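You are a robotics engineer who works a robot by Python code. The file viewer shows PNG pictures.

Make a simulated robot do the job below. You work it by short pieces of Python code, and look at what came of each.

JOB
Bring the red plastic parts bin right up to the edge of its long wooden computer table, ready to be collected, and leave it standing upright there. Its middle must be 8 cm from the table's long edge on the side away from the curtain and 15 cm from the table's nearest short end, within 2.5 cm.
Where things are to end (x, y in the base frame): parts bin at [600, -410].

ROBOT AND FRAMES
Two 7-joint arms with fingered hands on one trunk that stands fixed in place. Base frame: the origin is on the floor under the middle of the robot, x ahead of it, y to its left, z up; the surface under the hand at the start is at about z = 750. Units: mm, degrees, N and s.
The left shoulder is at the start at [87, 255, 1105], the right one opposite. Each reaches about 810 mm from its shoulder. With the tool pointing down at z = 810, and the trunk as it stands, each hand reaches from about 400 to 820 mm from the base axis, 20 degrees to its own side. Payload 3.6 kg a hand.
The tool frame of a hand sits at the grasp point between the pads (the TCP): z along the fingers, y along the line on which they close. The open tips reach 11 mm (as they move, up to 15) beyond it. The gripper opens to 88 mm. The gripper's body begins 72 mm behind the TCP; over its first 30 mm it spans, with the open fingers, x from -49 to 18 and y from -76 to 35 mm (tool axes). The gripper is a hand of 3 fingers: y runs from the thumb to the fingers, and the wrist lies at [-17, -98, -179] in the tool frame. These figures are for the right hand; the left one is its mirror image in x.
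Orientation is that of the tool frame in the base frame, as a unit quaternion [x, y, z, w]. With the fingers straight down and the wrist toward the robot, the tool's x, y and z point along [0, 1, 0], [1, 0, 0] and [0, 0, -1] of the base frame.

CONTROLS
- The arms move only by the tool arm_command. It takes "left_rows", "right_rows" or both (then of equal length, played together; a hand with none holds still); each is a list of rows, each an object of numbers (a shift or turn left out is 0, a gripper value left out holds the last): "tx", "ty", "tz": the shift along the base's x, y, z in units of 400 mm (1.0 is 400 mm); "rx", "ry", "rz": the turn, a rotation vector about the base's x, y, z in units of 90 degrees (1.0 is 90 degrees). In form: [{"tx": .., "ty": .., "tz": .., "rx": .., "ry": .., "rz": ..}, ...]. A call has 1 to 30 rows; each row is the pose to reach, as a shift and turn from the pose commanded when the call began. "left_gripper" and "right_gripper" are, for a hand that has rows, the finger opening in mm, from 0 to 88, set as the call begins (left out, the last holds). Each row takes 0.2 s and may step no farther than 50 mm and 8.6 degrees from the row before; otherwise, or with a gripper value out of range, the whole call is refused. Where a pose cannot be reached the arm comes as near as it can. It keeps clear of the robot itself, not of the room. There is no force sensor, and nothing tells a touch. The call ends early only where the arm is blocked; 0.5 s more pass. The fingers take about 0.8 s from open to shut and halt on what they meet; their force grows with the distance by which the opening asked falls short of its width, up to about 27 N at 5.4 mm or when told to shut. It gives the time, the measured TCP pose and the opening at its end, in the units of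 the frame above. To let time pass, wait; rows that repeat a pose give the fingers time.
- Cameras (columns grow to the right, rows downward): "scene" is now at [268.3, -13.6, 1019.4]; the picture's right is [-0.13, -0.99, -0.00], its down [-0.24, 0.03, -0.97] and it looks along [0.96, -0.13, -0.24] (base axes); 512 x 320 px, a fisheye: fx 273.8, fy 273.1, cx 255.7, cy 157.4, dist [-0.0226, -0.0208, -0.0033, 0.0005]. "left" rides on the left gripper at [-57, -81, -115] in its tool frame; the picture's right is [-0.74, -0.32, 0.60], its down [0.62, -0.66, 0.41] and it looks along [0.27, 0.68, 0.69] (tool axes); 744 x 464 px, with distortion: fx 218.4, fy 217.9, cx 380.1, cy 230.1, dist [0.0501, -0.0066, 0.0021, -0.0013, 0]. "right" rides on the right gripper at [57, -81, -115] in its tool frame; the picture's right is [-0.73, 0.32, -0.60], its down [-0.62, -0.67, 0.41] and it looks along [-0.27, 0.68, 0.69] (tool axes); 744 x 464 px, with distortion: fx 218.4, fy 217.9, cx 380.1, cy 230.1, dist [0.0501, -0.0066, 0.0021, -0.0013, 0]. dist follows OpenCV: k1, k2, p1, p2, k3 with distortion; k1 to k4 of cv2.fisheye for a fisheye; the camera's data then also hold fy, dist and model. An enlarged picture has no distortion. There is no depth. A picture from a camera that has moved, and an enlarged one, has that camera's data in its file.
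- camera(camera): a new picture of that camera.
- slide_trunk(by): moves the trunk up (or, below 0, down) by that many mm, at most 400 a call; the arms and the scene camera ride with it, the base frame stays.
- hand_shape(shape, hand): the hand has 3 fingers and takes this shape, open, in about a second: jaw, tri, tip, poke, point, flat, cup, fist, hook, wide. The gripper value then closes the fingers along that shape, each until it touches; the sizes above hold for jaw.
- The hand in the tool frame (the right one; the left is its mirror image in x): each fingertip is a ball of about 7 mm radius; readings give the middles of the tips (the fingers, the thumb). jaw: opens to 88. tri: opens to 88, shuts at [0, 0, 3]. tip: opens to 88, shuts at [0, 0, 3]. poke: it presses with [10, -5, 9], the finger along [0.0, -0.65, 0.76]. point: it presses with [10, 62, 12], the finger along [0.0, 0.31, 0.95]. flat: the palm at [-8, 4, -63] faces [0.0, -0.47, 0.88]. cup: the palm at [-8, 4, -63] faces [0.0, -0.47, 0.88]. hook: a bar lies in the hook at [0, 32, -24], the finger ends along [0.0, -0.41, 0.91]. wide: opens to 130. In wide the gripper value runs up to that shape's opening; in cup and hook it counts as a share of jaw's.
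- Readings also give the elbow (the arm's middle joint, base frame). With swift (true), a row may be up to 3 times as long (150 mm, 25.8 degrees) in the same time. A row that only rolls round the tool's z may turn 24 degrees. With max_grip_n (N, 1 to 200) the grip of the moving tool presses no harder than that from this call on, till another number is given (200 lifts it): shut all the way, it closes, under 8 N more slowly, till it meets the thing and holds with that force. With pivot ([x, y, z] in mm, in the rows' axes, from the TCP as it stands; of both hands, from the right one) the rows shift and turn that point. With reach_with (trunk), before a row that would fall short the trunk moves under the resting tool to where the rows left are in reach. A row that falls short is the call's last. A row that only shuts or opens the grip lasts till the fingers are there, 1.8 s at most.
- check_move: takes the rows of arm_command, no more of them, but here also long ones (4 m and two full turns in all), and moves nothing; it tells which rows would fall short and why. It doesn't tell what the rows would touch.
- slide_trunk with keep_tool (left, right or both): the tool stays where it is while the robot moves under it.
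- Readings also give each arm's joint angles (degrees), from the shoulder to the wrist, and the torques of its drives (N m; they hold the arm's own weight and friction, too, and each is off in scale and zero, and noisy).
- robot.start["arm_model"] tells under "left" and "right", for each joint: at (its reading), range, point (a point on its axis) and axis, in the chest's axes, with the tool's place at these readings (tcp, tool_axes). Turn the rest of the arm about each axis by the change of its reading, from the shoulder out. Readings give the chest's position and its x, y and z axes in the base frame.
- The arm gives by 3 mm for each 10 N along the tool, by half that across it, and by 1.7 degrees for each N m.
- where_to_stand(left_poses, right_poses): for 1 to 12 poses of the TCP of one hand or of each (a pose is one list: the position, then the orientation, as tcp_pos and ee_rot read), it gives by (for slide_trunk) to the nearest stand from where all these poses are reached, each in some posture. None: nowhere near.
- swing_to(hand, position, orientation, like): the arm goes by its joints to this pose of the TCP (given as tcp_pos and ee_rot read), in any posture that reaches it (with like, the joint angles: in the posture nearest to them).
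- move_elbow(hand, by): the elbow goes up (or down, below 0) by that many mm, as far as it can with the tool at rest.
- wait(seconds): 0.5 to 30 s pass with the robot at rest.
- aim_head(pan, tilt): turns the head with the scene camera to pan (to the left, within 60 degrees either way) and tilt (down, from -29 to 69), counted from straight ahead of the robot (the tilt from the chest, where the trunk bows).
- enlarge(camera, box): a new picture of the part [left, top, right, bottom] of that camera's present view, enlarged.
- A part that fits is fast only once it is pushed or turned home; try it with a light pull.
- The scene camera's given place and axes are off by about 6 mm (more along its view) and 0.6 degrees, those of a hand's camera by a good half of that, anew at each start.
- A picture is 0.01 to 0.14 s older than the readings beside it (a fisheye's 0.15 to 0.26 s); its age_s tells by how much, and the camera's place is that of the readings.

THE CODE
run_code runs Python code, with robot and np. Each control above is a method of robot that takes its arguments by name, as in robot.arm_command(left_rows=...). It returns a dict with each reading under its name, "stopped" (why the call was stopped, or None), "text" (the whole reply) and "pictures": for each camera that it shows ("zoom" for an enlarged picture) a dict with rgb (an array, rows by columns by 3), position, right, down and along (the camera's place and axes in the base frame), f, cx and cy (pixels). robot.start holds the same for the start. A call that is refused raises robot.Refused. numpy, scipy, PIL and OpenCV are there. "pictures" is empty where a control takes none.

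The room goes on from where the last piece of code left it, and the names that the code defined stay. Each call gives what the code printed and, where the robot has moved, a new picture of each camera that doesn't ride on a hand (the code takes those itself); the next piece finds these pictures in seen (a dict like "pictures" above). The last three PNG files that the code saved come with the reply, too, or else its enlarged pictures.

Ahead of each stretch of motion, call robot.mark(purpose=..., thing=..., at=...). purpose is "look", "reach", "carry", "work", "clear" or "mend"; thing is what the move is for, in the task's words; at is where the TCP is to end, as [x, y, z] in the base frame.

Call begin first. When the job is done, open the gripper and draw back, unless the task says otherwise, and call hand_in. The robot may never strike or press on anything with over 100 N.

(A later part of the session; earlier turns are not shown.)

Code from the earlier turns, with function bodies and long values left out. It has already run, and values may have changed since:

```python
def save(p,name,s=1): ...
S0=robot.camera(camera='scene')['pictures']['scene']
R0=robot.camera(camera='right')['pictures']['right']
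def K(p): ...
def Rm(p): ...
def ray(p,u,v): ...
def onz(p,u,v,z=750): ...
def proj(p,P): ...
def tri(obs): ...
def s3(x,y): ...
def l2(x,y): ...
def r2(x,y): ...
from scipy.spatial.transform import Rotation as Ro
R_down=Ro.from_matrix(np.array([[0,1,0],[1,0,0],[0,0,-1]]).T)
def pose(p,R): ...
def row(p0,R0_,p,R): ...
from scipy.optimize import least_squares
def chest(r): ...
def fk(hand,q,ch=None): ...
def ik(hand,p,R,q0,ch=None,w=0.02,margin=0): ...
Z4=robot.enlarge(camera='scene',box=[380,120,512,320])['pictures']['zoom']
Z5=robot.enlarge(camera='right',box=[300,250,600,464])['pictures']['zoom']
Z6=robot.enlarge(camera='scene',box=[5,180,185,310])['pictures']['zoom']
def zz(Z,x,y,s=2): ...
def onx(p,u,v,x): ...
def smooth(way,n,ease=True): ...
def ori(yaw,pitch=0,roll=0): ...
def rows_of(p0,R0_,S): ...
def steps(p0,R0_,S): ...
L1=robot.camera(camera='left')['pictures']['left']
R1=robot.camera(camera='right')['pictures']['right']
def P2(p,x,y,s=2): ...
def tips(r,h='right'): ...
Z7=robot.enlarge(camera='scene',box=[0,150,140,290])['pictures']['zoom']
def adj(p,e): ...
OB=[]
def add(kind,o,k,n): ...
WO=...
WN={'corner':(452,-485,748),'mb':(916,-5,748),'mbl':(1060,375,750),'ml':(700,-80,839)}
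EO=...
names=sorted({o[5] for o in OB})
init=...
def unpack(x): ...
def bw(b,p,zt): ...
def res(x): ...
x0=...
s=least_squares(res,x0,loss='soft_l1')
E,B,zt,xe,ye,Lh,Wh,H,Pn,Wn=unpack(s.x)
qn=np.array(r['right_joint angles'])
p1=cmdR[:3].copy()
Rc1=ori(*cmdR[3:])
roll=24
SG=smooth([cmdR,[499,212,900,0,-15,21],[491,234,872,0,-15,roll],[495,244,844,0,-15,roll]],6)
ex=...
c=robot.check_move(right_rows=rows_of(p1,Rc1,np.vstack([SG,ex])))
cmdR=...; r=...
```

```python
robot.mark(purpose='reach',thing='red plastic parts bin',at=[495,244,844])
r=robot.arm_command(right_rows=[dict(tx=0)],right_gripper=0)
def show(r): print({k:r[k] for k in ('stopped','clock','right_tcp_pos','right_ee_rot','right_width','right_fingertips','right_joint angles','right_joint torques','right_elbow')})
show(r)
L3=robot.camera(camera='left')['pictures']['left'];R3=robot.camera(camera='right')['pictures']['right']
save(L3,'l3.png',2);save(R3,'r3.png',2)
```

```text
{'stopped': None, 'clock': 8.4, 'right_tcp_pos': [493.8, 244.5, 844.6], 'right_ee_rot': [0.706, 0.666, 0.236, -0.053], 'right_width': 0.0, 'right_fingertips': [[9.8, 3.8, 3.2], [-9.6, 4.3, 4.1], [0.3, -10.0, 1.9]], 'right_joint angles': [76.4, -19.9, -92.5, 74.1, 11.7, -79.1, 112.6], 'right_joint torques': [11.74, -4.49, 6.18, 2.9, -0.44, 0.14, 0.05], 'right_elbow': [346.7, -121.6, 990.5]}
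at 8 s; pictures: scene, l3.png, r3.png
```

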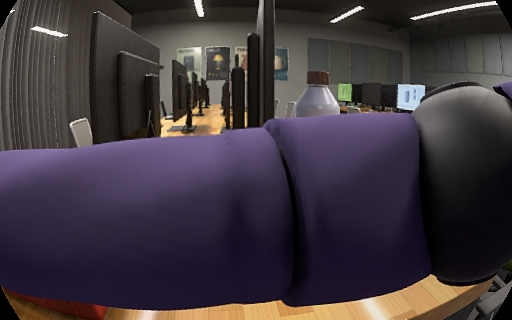

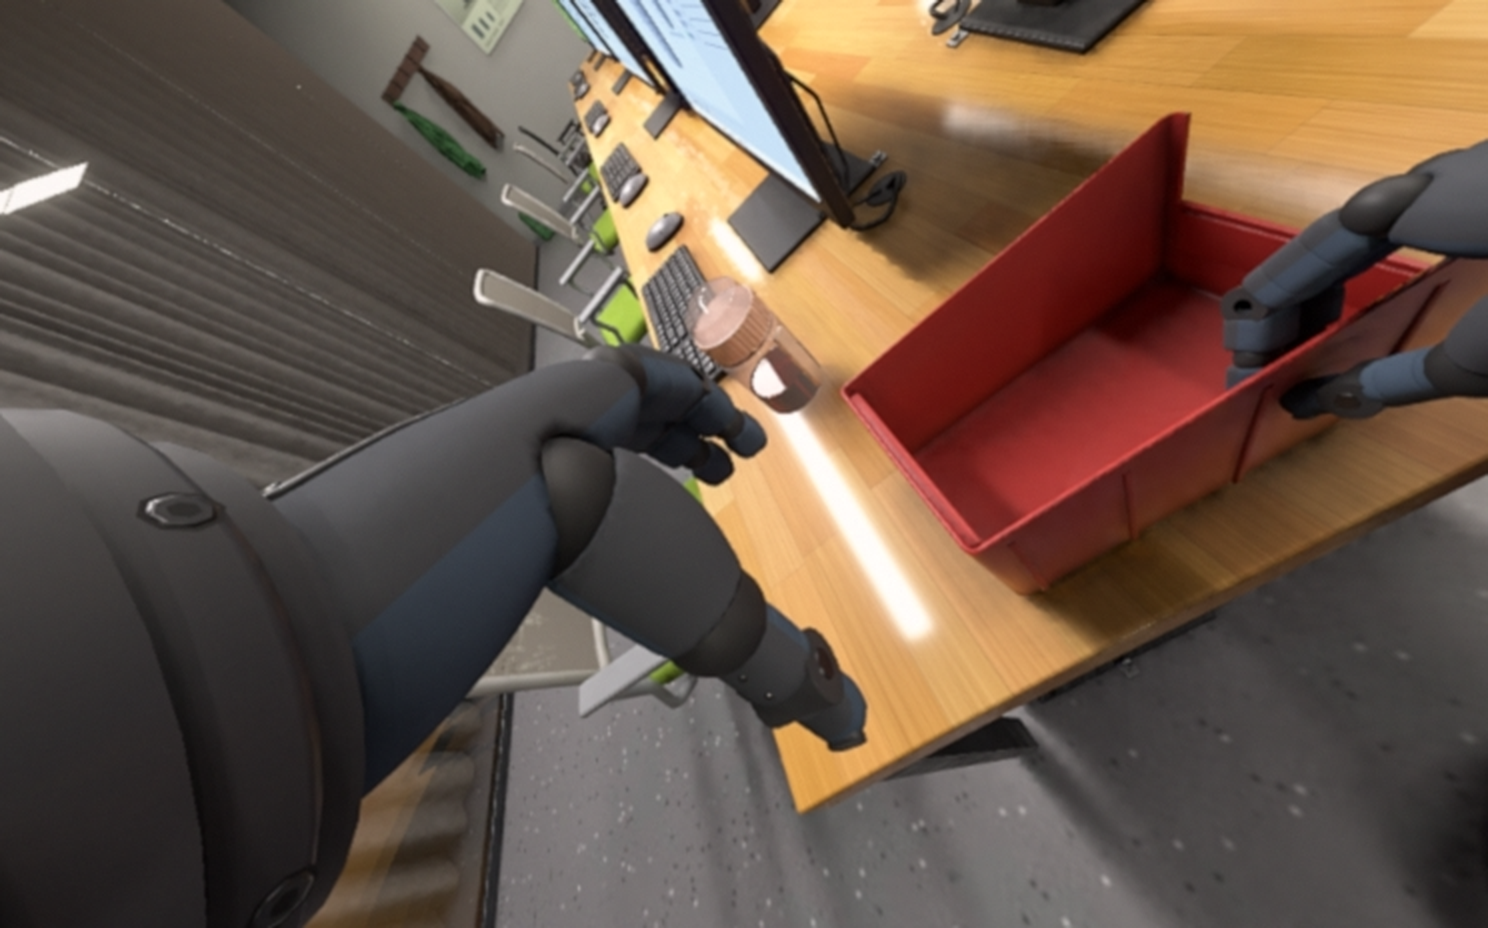

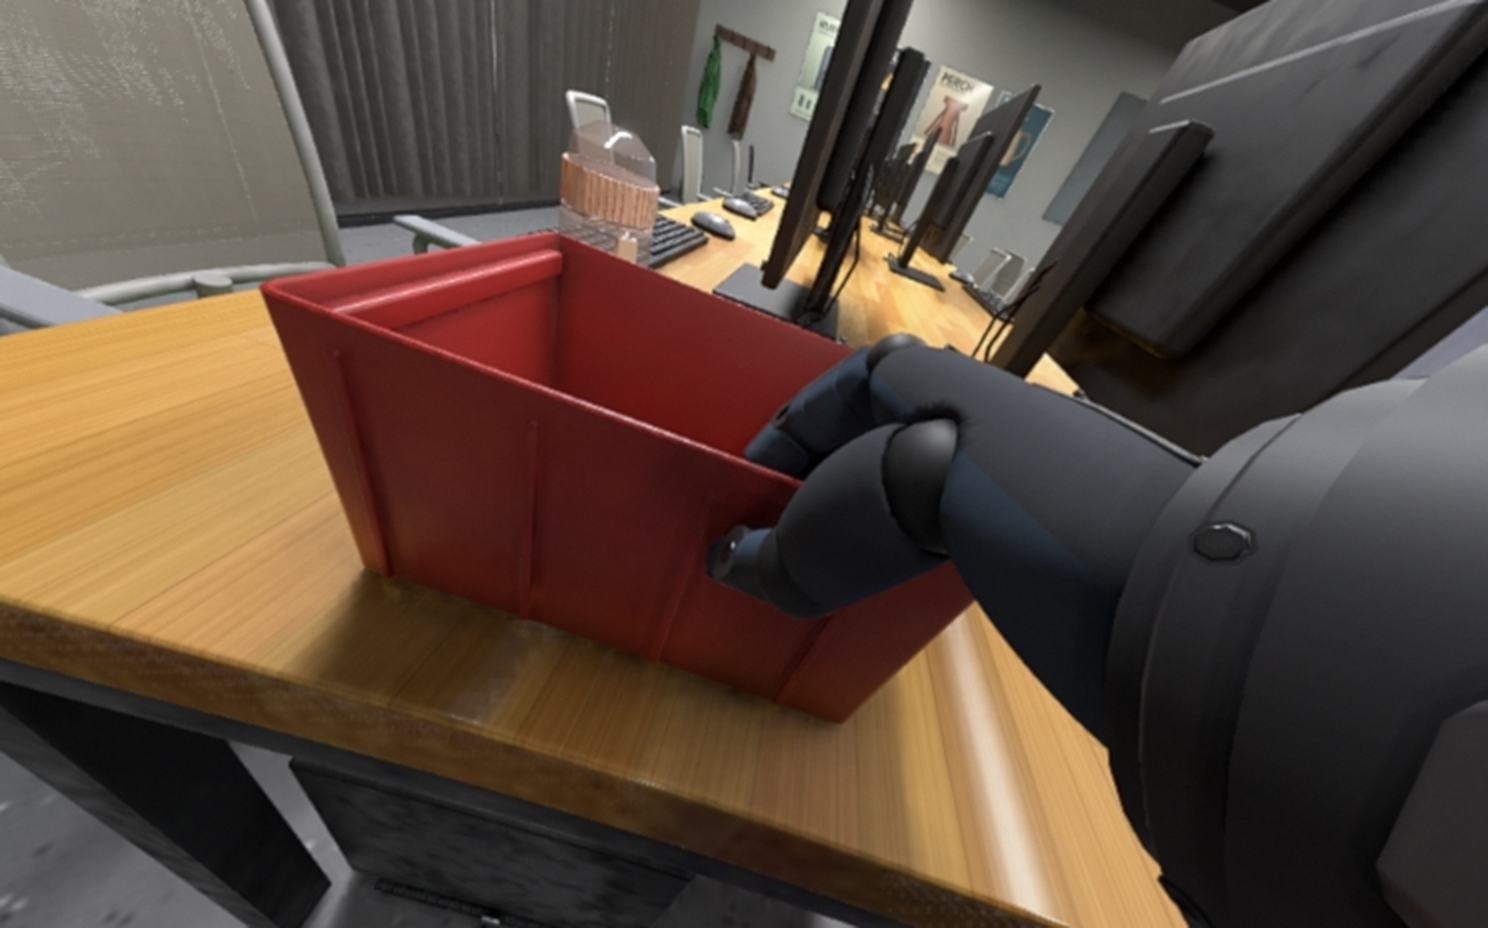

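```python
def go(way,n,**kw):
    global cmdR
    S=smooth([cmdR]+way,n);p0=cmdR[:3].copy();R0_=ori(*cmdR[3:])
    print('steps',steps(p0,R0_,S))
    c=robot.check_move(right_rows=rows_of(p0,R0_,S));t=c['text'].split('\n')[0]
    if not t.startswith('every'): print(t);return None
    r=robot.arm_command(right_rows=rows_of(p0,R0_,S),**kw);cmdR=S[-1].copy();show(r);return r
robot.mark(purpose='carry',thing='red plastic parts bin',at=[492,225,880])
r=go([[495,240,864,0,-15,24],[492,225,880,0,-15,24]],4)
L4=robot.camera(camera='left')['pictures']['left'];R4=robot.camera(camera='right')['pictures']['right']
save(L4,'l4.png',2);save(R4,'r4.png',2)
```

```text
steps (11.8, 0.0)
{'stopped': None, 'clock': 9.7, 'right_tcp_pos': [491.1, 225.2, 881.3], 'right_ee_rot': [0.707, 0.666, 0.233, -0.053], 'right_width': 0.0, 'right_fingertips': [[9.8, 3.8, 3.2], [-9.6, 4.3, 4.1], [-0.7, -8.6, 2.7]], 'right_joint angles': [78.9, -16.1, -88.6, 82.9, 13.9, -84.8, 110.2], 'right_joint torques': [13.19, -3.51, 7.59, 3.69, -0.92, 0.21, 0.11], 'right_elbow': [359.8, -141.1, 999.7]}
at 10 s; pictures: scene, l4.png, r4.png
```

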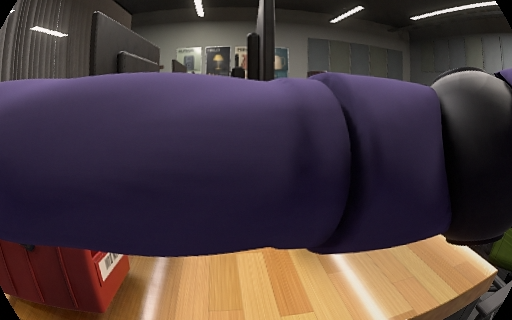

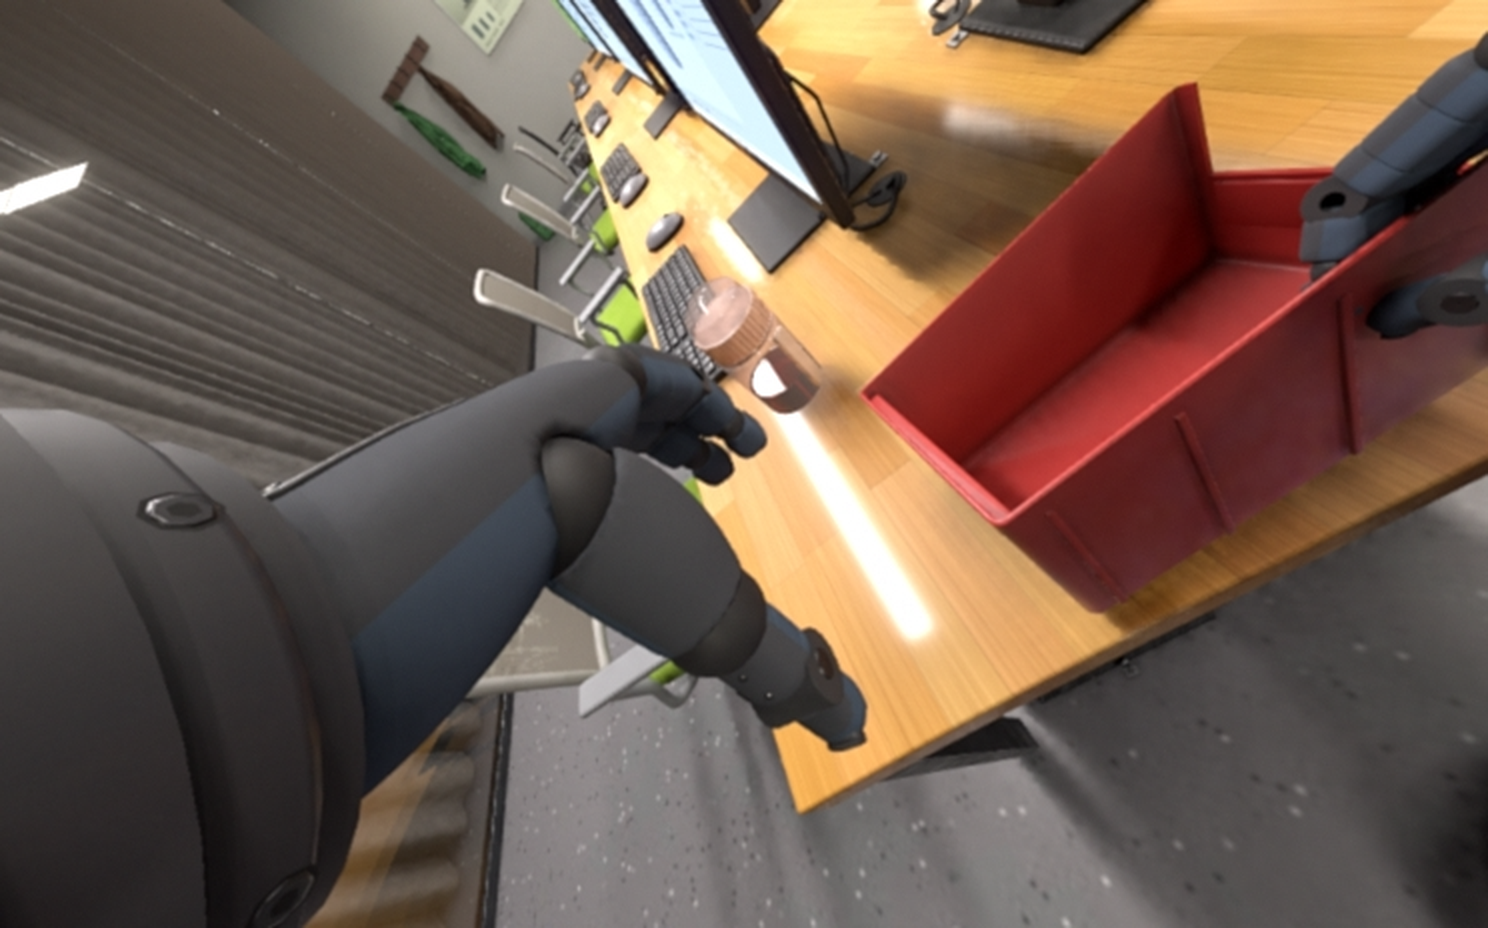

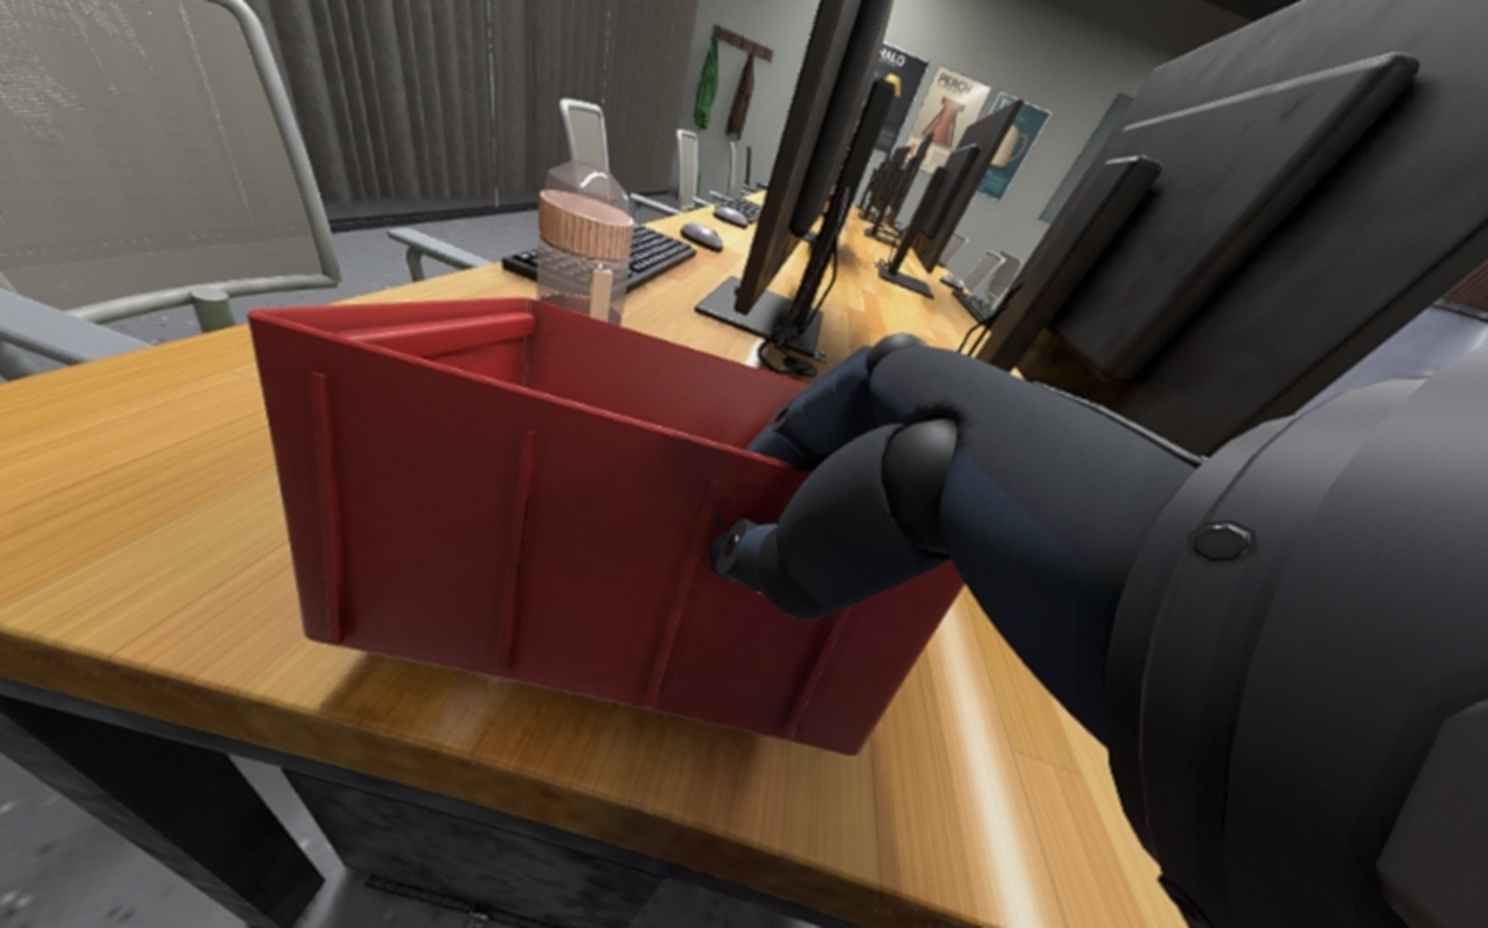

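```python
Pn['fbb']=np.array([71.,111,0]);Pn['fbf']=np.array([70.,-111,0])
def fitbin(obs,x0):
    def f(x):
        R=Ro.from_euler('ZYX',x[3:],degrees=True)
        return np.concatenate([proj(adj(p,E[k]),R.apply(Pn[n])+x[:3])[0]-[u,v] for k,(p,u,v),n in obs])
    s=least_squares(f,x0,loss='soft_l1');R=Ro.from_euler('ZYX',s.x[3:],degrees=True)
    print('pose',s.x,'rms',np.sqrt(np.mean(s.fun**2)).round(2),'bottom',[ (R.apply(Pn[n])+s.x[:3]).round(0).tolist() for n in ('nbb','nbf','fbb','fbf')])
    return s.x[:3],R
def intool(b,r):
    Rt=Ro.from_quat(r['right_ee_rot']);tc=np.array(r['right_tcp_pos'])
    print('TCP in bin frame',b[1].inv().apply(tc-b[0]));return Rt.inv().apply(b[0]-tc),Rt.inv()*b[1]
o3=[(2,P2(R3,*q),n) for n,q in dict(ntb=(262,286),ftb=(558,234),nbb=(366,568),nbf=(840,723),r1=(336,351),r2=(534,421),b2=(524,617),b3=(655,660),b4=(778,703)).items()]+\
   [(1,P2(L3,*q),n) for n,q in dict(ftb=(843,390),ntb=(973,553),nbb=(1030,596),r2=(1127,473),r3=(1268,386),b2=(1135,538),b3=(1236,482),ftf=(1187,113)).items()]
b3=fitbin(o3,[566,279,750,0,0,0]);print(b3[1].inv().apply(np.array([493.8,244.5,844.6])-b3[0]))
o4=[(2,P2(R4,*q),n) for n,q in dict(ntb=(249,312),ftb=(534,299),nbb=(306,637),nbf=(857,755),r1=(317,374),r2=(529,431),r3=(711,481),b2=(505,668),b3=(650,706),b4=(790,738)).items()]+\
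   [(1,P2(L4,*q),n) for n,q in dict(ftb=(862,393),ntb=(998,526),nbb=(1098,612),r1=(1050,514),r2=(1180,415),r3=(1346,297),b2=(1232,531),b3=(1356,454),ftf=(1195,83)).items()]
b4=fitbin(o4,[560,260,770,0,10,0]);g4=intool(b4,r)
```

```text
pose [565.4 279.9 749.2  -0.1   0.1   0.5] rms 0.91 bottom [[494.0, 389.0, 751.0], [496.0, 169.0, 749.0], [637.0, 391.0, 750.0], [635.0, 169.0, 748.0]]
[-71.6 -34.8  95.6]
pose [539.  259.7 772.9   3.5  12.5  -2.2] rms 1.54 bottom [[462.0, 364.0, 785.0], [479.0, 145.0, 793.0], [601.0, 375.0, 753.0], [615.0, 153.0, 762.0]]
TCP in bin frame [-72.2 -35.2  93.7]
at 10 s; pictures: none, as the robot has not moved
```

```python
CH=chest(r);qn=np.array(r['right_joint angles'])
for pt in (-25,-30,-35):
    W_=np.array([[488,130,895,0,pt,24],[480,-120,895,-8,pt,24],[505,-290,890,-55,pt,24],[566,-335,870,-90,pt,24],[566,-335,844,-90,pt,24],[540,-315,925,-90,pt,24]])
    c=robot.check_move(right_rows=rows_of(cmdR[:3],ori(*cmdR[3:]),W_))
    q=qn
    for w in W_[:5]: q,e,a=ik('right',w[:3],ori(*w[3:]),q)
    print(pt,c['text'].split('\n')[0],q,e,fk('right',q)[2][[3,5]].ravel())
robot.mark(purpose='carry',thing='red plastic parts bin',at=[486,110,895])
r=go([[490,190,890,0,-23,24],[486,110,895,-2,-29,24]],6)
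L5=robot.camera(camera='left')['pictures']['left'];R5=robot.camera(camera='right')['pictures']['right']
save(L5,'l5.png',2);save(R5,'r5.png',2)
```

```text
-25 every row is in reach [ 100.3   29.6 -120.4   94.1   51.3 -113.9  172. ] 0.000573568425863628 [ 370.5 -383.3 1093.9  501.6 -170.7  947.6]
-30 every row is in reach [  38.2    6.5  -24.2   90.5  -57.9 -112.9   98.3] 0.0006422325299204491 [ 257.2 -275.5  845.1  507.5 -160.8  934.1]
-35 every row is in reach [  38.8    5.6  -25.4   86.6  -62.5 -113.1   99.7] 0.0007058740000528008 [ 259.8 -269.9  846.4  513.9 -152.2  919.9]
steps (25.4, 4.1)
{'stopped': None, 'clock': 11.4, 'right_tcp_pos': [482.3, 110.1, 895.8], 'right_ee_rot': [0.717, 0.621, 0.314, 0.035], 'right_width': 0.0, 'right_fingertips': [[9.8, 3.8, 3.2], [-9.6, 4.3, 4.1], [-0.7, -8.6, 2.7]], 'right_joint angles': [77.3, 0.2, -93.6, 109.2, -1.3, -101.2, 116.2], 'right_joint torques': [13.22, -2.77, 7.78, 2.94, -1.27, -0.08, 0.23], 'right_elbow': [372.5, -226.2, 985.4]}
at 11 s; pictures: scene, l5.png, r5.png
```

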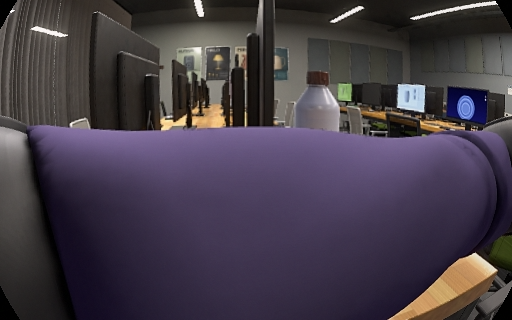

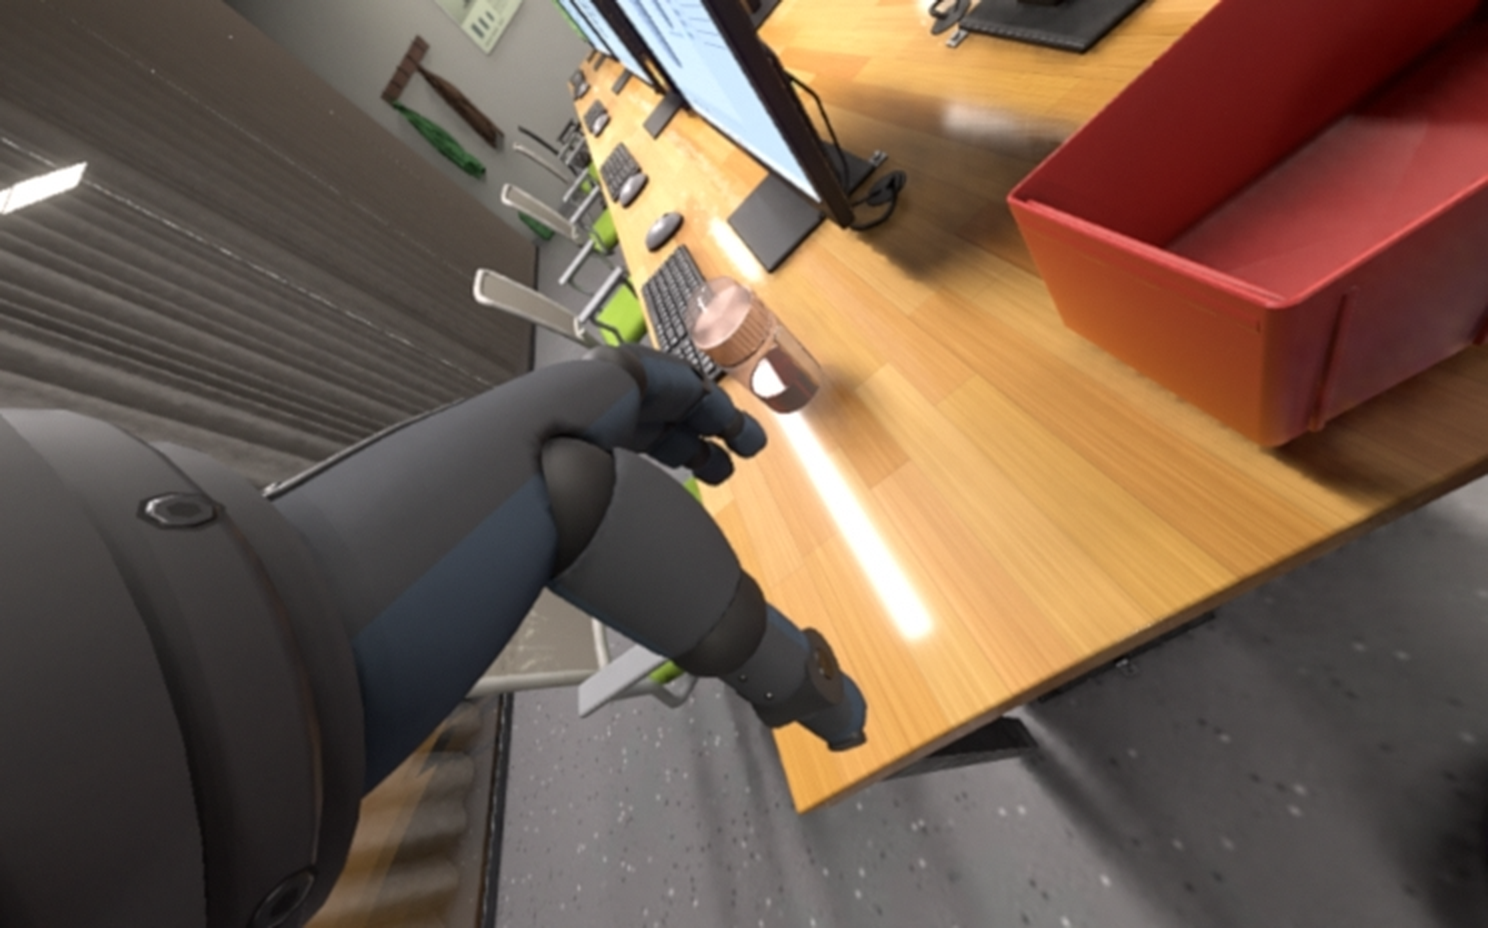

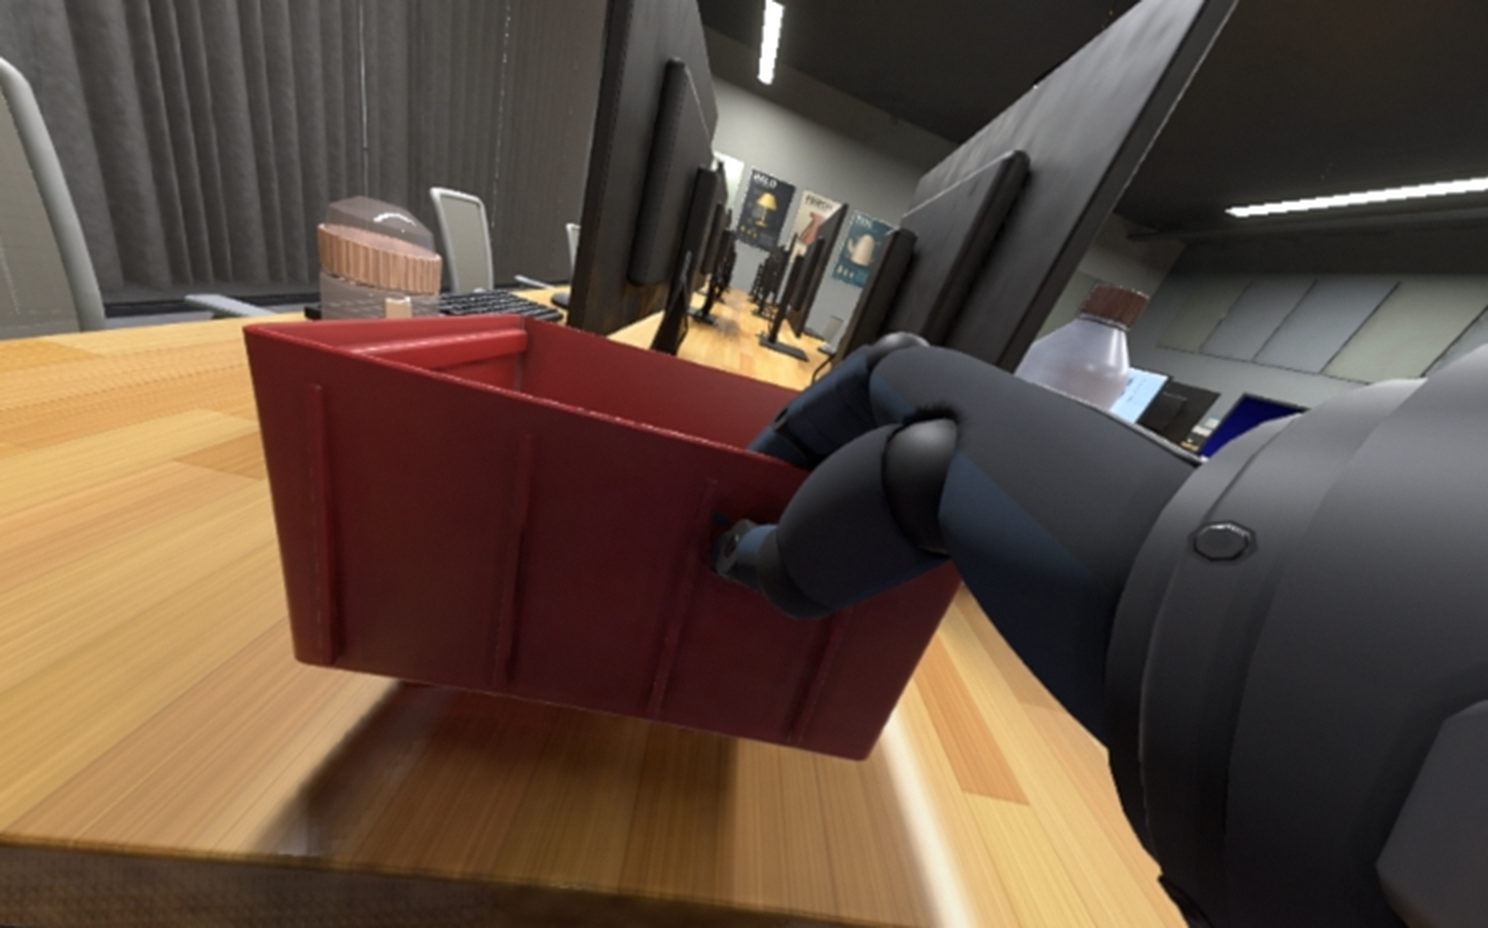

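```python
o5=[(2,P2(R5,*q),n) for n,q in dict(ntb=(243,327),ftb=(528,315),nbb=(298,660),nbf=(867,760),r1=(312,386),r2=(527,436),r3=(711,481),b2=(502,684),b3=(653,717),b4=(795,742)).items()]+\
   [(1,P2(L5,*q),n) for n,q in dict(ftb=(1008,197),ntb=(1283,309),nbb=(1273,446),r1=(1350,288),fbb=(1064,325)).items()]
b5=fitbin(o5,[550,150,790,0,3,0]);g5=intool(b5,r)
print(g5[0],g5[1].as_rotvec(degrees=True),g4[0],g4[1].as_rotvec(degrees=True))
# tool pose which sets the bin level at the goal
def tool_for(g,c,yaw):
    Rb=Ro.from_euler('z',yaw,degrees=True);Rt=Rb*g[1].inv();return np.array(c)-Rt.apply(g[0]),Rt
def eul(R):
    a=(R*R_down.inv()).as_euler('ZXY',degrees=True);return np.array([a[0],a[2],a[1]])
pt,Rt=tool_for(g5,[601,-406,750],-90);print(pt,eul(Rt))
print('actual',eul(Ro.from_quat(r['right_ee_rot'])),cmdR)
print('bottle top',tri([(adj(S0,E[0]),*s3(951,215)[1:]),(adj(R0,E[2]),*r2(812,35)[1:]),(adj(R5,E[2]),*P2(R5,1122,289)[1:])]))
```

```text
pose [553.8 135.5 794.8  -2.9   3.   -3.7] rms 2.0 bottom [[488.0, 248.0, 792.0], [479.0, 29.0, 806.0], [630.0, 242.0, 784.0], [618.0, 21.0, 798.0]]
TCP in bin frame [-75.3 -35.1  95.2]
[-15.7  12.  124.8] [-123.2 -111.4  -62.7] [-11.5  17.1 121.7] [-124.6 -114.3  -58. ]
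[ 565.9 -330.7  845.2] [-87.6 -32.2  27.6]
actual [ -2.  -28.8  24. ] [486. 110. 895.  -2. -29.  24.]
bottle top (array([ 769.6, -188.7, 1061.6]), [array([0.1, 0.5]), array([ 1. , -3.2]), array([-0.1,  1.2])])
at 11 s; pictures: none, as the robot has not moved
```

```python
box=np.array([[x,y,z] for x in np.linspace(-75,75,7) for y in np.linspace(-118,118,11) for z in (0,124)])
def clear(S,g):
    out=[]
    for s in S:
        Rt=ori(*s[3:]);P=s[:3]+Rt.apply(g[0]+g[1].apply(box))
        mon=np.hypot(np.maximum(0,700-P[:,0]),np.maximum(0,np.abs(P[:,1]+80)-15)).min()
        bot=np.hypot(P[:,0]-770,P[:,1]+189).min()-43
        wr=s[:3]+Rt.apply([-17,-98,-179])
        out.append([*s,mon,bot,P[:,2].min(),*wr])
    return np.array(out)
way=[[497,30,887,-3,-31,26],[496,-100,884,-7,-32,27.6],[497,-225,884,-30,-32,27.6],[530,-308,880,-66,-32,27.6],[566,-331,866,-87.6,-32,27.6]]
S=smooth([cmdR]+way,24)
np.set_printoptions(linewidth=200)
print(clear(S,g5));print(steps(cmdR[:3],ori(*cmdR[3:]),S))
ex=np.array([[566,-331,845,-87.6,-32,27.6],[548,-312,900,-87.6,-32,27.6],[520,-290,950,-80,-25,22]])
c=robot.check_move(right_rows=rows_of(cmdR[:3],ori(*cmdR[3:]),np.vstack([S,ex])));print(c['text'])
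```

```text
[[ 487.7  101.5  893.9   -2.1  -29.3   24.3  100.1  197.2  783.2  312.6   47.8  985.6]
 [ 490.7   85.6  891.9   -2.2  -29.8   24.7   87.   182.4  783.5  314.6   32.3  981.8]
 [ 494.6   62.3  889.3   -2.5  -30.4   25.3   70.   161.6  784.   317.     9.8  976.8]
 [ 497.    31.8  887.1   -3.   -31.    26.    59.6  137.6  784.8  317.9  -19.4  972.3]
 [ 496.9   -0.7  885.9   -3.6  -31.4   26.5   58.5  117.1  785.9  316.6  -50.2  969.4]
 [ 496.5  -33.5  884.9   -4.4  -31.7   27.    55.3  101.7  787.1  315.   -80.8  967. ]
 [ 496.2  -66.2  884.3   -5.5  -31.9   27.4   51.9   94.4  787.9  313.4 -110.2  965.3]
 [ 496.   -98.2  884.    -6.9  -32.    27.6   46.2   92.   788.3  312.  -137.7  964.6]
 [ 496.1 -131.2  884.   -10.1  -32.    27.6   34.7   86.9  788.3  310.1 -160.4  964.6]
 [ 496.2 -165.4  884.   -15.8  -32.    27.6   13.3   74.3  788.3  308.3 -176.   964.6]
 [ 496.5 -196.9  884.   -22.6  -32.    27.6   26.    51.8  788.3  308.7 -185.2  964.6]
 [ 496.9 -221.8  884.   -29.1  -32.    27.6   61.2   24.9  788.3  311.6 -189.   964.6]
 [ 498.2 -240.   883.9  -34.7  -32.    27.6   84.    19.6  788.2  316.9 -189.1  964.5]
 [ 501.4 -256.   883.6  -40.3  -32.    27.6  100.5   34.9  787.9  326.  -187.7  964.3]
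 [ 506.3 -270.3  883.1  -45.9  -32.    27.6  108.1   55.   787.4  338.4 -185.1  963.8]
 [ 512.3 -282.8  882.5  -51.5  -32.    27.6  116.5   67.2  786.8  353.5 -181.7  963.1]
 [ 519.  -293.7  881.6  -57.1  -32.    27.6  130.3   73.8  785.9  370.9 -177.6  962.3]
 [ 526.  -303.1  880.6  -62.7  -32.    27.6  147.6   73.2  784.9  389.9 -173.1  961.3]
 [ 533.  -311.2  879.4  -68.3  -32.    27.6  166.8   73.8  783.7  410.2 -168.5  960. ]
 [ 541.3 -318.4  876.7  -73.9  -32.    27.6  187.1   79.5  780.9  433.1 -164.4  957.3]
 [ 550.3 -324.3  872.9  -79.2  -32.    27.6  206.6   88.6  777.2  456.8 -160.9  953.6]
 [ 557.8 -328.   869.6  -83.3  -32.    27.6  221.1   97.4  773.9  476.2 -158.3  950.3]
 [ 563.1 -330.   867.3  -86.1  -32.    27.6  230.7  103.9  771.6  489.8 -156.7  947.9]
 [ 566.  -331.   866.   -87.6  -32.    27.6  235.6  107.4  770.3  497.3 -155.8  946.6]]
(34.2, 6.8)
every row is in reach
right fingertips at the last pose, as now bent (base frame): [[529.0, -293.0, 954.0], [511.0, -297.0, 946.0], [520.0, -282.0, 946.0]]
at 11 s; pictures: scene
```

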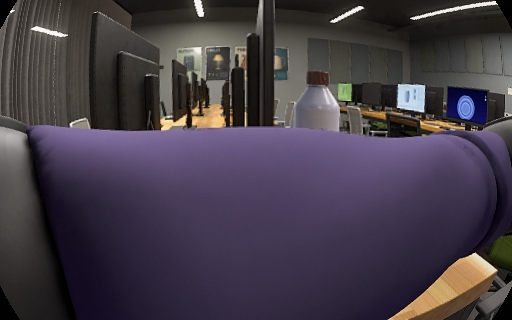

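```python
way=[[490,30,887,-1,-31,26],[478,-100,884,-1,-32,27.6],[464,-220,884,-8,-32,27.6],[468,-312,884,-34,-32,27.6],[512,-334,880,-66,-32,27.6],[566,-331,866,-87.6,-32,27.6]]
S=smooth([cmdR]+way,25)
print(clear(S,g5));print(steps(cmdR[:3],ori(*cmdR[3:]),S))
c=robot.check_move(right_rows=rows_of(cmdR[:3],ori(*cmdR[3:]),np.vstack([S,ex])));print(c['text'])
q=np.array(r['right_joint angles'])
for s_ in S[::2]:
    q,e,a=ik('right',s_[:3],ori(*s_[3:]),q);print(q,round(e,1),fk('right',q)[2][3])
```

```text
[[ 486.9  100.5  893.8   -1.8  -29.3   24.3  100.   197.   783.2  312.    46.1  985.4]
 [ 488.3   83.   891.6   -1.5  -29.8   24.8   87.4  182.5  783.5  312.7   27.6  981.2]
 [ 489.6   57.4  888.8   -1.2  -30.5   25.4   71.8  162.3  784.1  313.1    0.8  975.9]
 [ 490.    23.9  886.8   -1.   -31.1   26.1   63.6  138.4  785.   312.6  -33.5  971.5]
 [ 488.   -12.4  885.5   -1.   -31.5   26.7   64.2  118.1  786.3  309.9  -70.1  968.5]
 [ 484.1  -48.8  884.5   -1.   -31.8   27.3   66.4  105.7  787.5  305.4 -106.8  966.1]
 [ 479.6  -85.1  884.    -1.   -32.    27.6   68.5  102.5  788.3  300.7 -143.3  964.8]
 [ 475.3 -122.1  884.    -1.3  -32.    27.6   70.9  105.3  788.3  296.  -179.3  964.6]
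 [ 469.8 -161.   884.    -3.1  -32.    27.6   70.6  108.6  788.3  288.8 -212.7  964.6]
 [ 465.2 -197.6  884.    -5.8  -32.    27.6   64.4  107.4  788.3  282.  -240.7  964.6]
 [ 464.  -227.8  884.    -9.   -32.    27.6   59.8   99.4  788.3  278.7 -260.6  964.6]
 [ 464.4 -255.9  884.   -14.1  -32.    27.6   74.1   81.   788.3  276.9 -272.   964.6]
 [ 465.4 -281.6  884.   -20.9  -32.    27.6  110.9   63.7  788.3  277.2 -275.5  964.6]
 [ 466.6 -301.7  884.   -28.2  -32.    27.6  143.4   68.7  788.3  280.8 -271.8  964.6]
 [ 468.3 -313.1  884.   -34.9  -32.    27.6  160.6   85.9  788.3  287.3 -261.5  964.6]
 [ 472.6 -319.9  883.8  -41.2  -32.    27.6  166.9  103.5  788.1  298.3 -248.8  964.4]
 [ 480.1 -325.8  883.2  -47.5  -32.    27.6  167.2  113.6  787.5  314.7 -236.   963.8]
 [ 490.  -330.2  882.3  -53.8  -32.    27.6  171.1  115.3  786.6  335.4 -222.9  963. ]
 [ 501.2 -333.1  881.2  -60.1  -32.    27.6  178.5  108.9  785.5  359.2 -209.4  961.8]
 [ 512.7 -334.   879.9  -66.4  -32.    27.6  188.5  102.3  784.2  385.2 -195.5  960.5]
 [ 525.8 -333.9  877.3  -72.7  -32.    27.6  200.8   99.5  781.6  414.2 -182.3  958. ]
 [ 540.3 -333.4  873.5  -78.5  -32.    27.6  213.9  100.2  777.8  444.6 -171.3  954.1]
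 [ 552.4 -332.6  870.   -82.9  -32.    27.6  224.6  102.9  774.3  469.6 -163.5  950.6]
 [ 561.2 -331.6  867.4  -86.   -32.    27.6  231.8  105.7  771.7  487.4 -158.4  948. ]
 [ 566.  -331.   866.   -87.6  -32.    27.6  235.6  107.4  770.3  497.3 -155.8  946.6]]
(39.2, 7.3)
right hand would fall short: row 10, 11, 12, 13, 14, 15 (row 10: joint 4 at its end (1 is at the shoulder); short by 13.0 mm and 1.0 degrees; another posture of the arm reaches the last pose; with reach_with the robot looks for a place from which the rows are in reach)
right fingertips at the last pose, as now bent (base frame): [[529.0, -293.0, 954.0], [511.0, -297.0, 946.0], [520.0, -282.0, 946.0]]
[ 77.    2.6 -94.2 109.9  -2.1 -99.6 116.9] 0.0 [ 373.8 -236.5  982.4]
[ 76.7  11.  -95.7 117.1  -4.8 -98.  118.6] 0.0 [ 371.8 -282.5  980.9]
[ 76.5  24.6 -97.8 127.3  -8.4 -94.7 120.8] 0.0 [ 356.3 -355.2  985.6]
[  76.4   39.9 -100.2  136.2  -12.4  -88.6  122.9] 0.0 [ 320.8 -429.8  999.6]
[  76.4   56.2 -102.4  142.2  -16.2  -80.7  125.1] 0.0 [ 264.6 -495.1 1022.8]
[  76.2   68.2 -104.   144.   -19.   -76.4  128.7] 2.5 [ 213.8 -530.7 1043.9]
[  75.9   71.9 -103.8  144.   -17.5  -84.   132.5] 2.6 [ 197.1 -539.1 1050.7]
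[  75.    68.2 -101.3  143.1  -12.3  -99.4  135.8] 0.0 [ 213.6 -530.4 1042.2]
[  74.3   60.8  -97.1  138.1   -5.7 -112.8  138.8] 0.0 [ 245.1 -509.7 1027.4]
[ 109.7   42.6 -133.8  129.    27.4 -115.   172. ] 1.3 [ 330.5 -446.8 1128.8]
[ 107.8   37.5 -128.   116.2   39.5 -115.   172. ] 8.6 [ 348.3 -422.8 1125. ]
[ 105.4   30.3 -125.5  101.    48.7 -115.   172. ] 11.0 [ 368.4 -388.1 1117.1]
[ 104.2   26.1 -125.2   92.7   52.8 -115.   172. ] 10.5 [ 377.6 -367.4 1111.5]
at 11 s; pictures: scene
```

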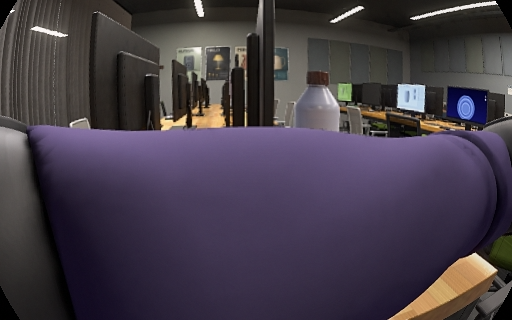

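```python
way=[[490,30,887,0,-31,26],[490,-100,884,1,-32,27.6],[494,-225,884,-3,-32,27.6],[494,-305,884,-18,-32,27.6],[497,-338,884,-42,-32,27.6],[526,-337,880,-68,-32,27.6],[566,-331,866,-87.6,-32,27.6]]
S=smooth([cmdR]+way,26)
C=clear(S,g5);print(C[:,6:9].min(0));print(steps(cmdR[:3],ori(*cmdR[3:]),S))
c=robot.check_move(right_rows=rows_of(cmdR[:3],ori(*cmdR[3:]),np.vstack([S,ex])));print(c['text'])
print(C[:,[0,1,3,6,7]].T)
```

```text
[ 41.5  42.9 770.3]
(39.1, 7.5)
every row is in reach
right fingertips at the last pose, as now bent (base frame): [[529.0, -293.0, 954.0], [511.0, -297.0, 946.0], [520.0, -282.0, 946.0]]
[[ 486.7  487.8  489.3  490.   490.   490.   490.   490.3  491.7  493.3  494.   494.   494.   494.1  494.7  495.6  496.9  500.   506.4  514.9  524.2  534.3  545.5  555.1  562.1  566. ]
 [ 100.7   83.6   58.8   26.1  -10.3  -46.9  -83.4 -120.1 -157.1 -193.7 -229.4 -268.5 -300.3 -315.2 -326.8 -334.8 -338.  -337.9 -337.8 -337.5 -337.1 -336.2 -334.5 -332.9 -331.7 -331. ]
 [  -1.7   -1.2   -0.5    0.     0.5    0.8    1.     0.9    0.1   -1.3   -3.3   -8.7  -16.3  -22.7  -29.   -35.3  -41.6  -47.9  -54.2  -60.5  -66.8  -73.1  -78.7  -83.   -86.   -87.6]
 [ 100.4   88.3   72.7   62.    61.1   59.9   59.4   58.    54.6   48.4   41.5   59.5  107.1  133.4  151.6  161.7  164.2  166.5  171.2  179.1  190.1  203.1  215.5  225.3  231.9  235.6]
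 [ 197.4  183.5  164.   140.4  117.8   99.9   89.9   88.    86.3   82.9   77.7   62.4   42.9   47.5   65.3   86.6  100.6  106.8  105.7   99.4   95.8   96.3   98.8  102.3  105.4  107.4]]
at 11 s; pictures: scene
```

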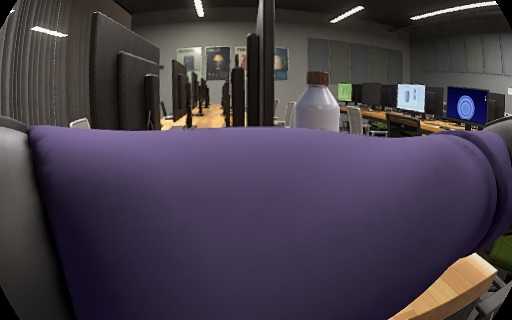

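```python
robot.mark(purpose='carry',thing='red plastic parts bin',at=[566,-331,866])
r=go(way,26)
print(r['text'])
R6=robot.camera(camera='right')['pictures']['right'];S6=robot.camera(camera='scene')['pictures']['scene']
save(S6,'s6.png',3);save(R6,'r6.png',2)
```

```text
steps (39.1, 7.5)
{'stopped': None, 'clock': 17.6, 'right_tcp_pos': [564.7, -331.0, 868.9], 'right_ee_rot': [0.935, -0.046, 0.235, 0.263], 'right_width': 0.0, 'right_fingertips': [[9.8, 3.8, 3.2], [-9.6, 4.3, 4.1], [-0.7, -8.6, 2.7]], 'right_joint angles': [38.8, 8.9, -27.8, 96.0, -58.3, -115.3, 98.0], 'right_joint torques': [13.43, 0.96, 2.67, 6.49, -1.1, 0.7, 0.22], 'right_elbow': [256.6, -289.1, 846.8]}
clock: 17.6
left_tcp_pos: [489.3, 439.9, 991.9]
left_ee_rot: [0.707, 0.708, -0.001, -0.001]
left_width: 87.4
left_shape: jaw
left_fingertips: [[-10.1, 50.9, 3.1], [10.3, 51.2, 2.6], [0.1, -50.6, 1.6]]
left_joint angles: [62.9, 86.8, -38.6, 115.9, 76.7, -71.1, 29.6]
left_joint torques: [6.54, 6.37, 5.59, 0.7, -0.14, 0.38, 0.13]
left_elbow: [130.7, 562.8, 1105.1]
right_tcp_pos: [564.7, -331.0, 868.9]
right_ee_rot: [0.935, -0.046, 0.235, 0.263]
right_width: 0.0
right_shape: jaw
right_fingertips: [[9.8, 3.8, 3.2], [-9.6, 4.3, 4.1], [-0.7, -8.6, 2.7]]
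right_joint angles: [38.8, 8.9, -27.8, 96.0, -58.3, -115.3, 98.0]
right_joint torques: [13.43, 0.96, 2.67, 6.49, -1.1, 0.7, 0.22]
right_elbow: [256.6, -289.1, 846.8]
right joints allow a turn about the tool's z of: [90.0, -350.0]
trunk travel left (down, up): [-250.0, 507.0]
chest position: [71.0, 1.0, 1107.8]
chest axes: [[0.9842, -0.0002, -0.1768], [0.0, 1.0, -0.0009], [0.1768, 0.0009, 0.9842]]
head pan, tilt: [-7.4, 13.8]
at 18 s; pictures: scene, s6.png, r6.png
```

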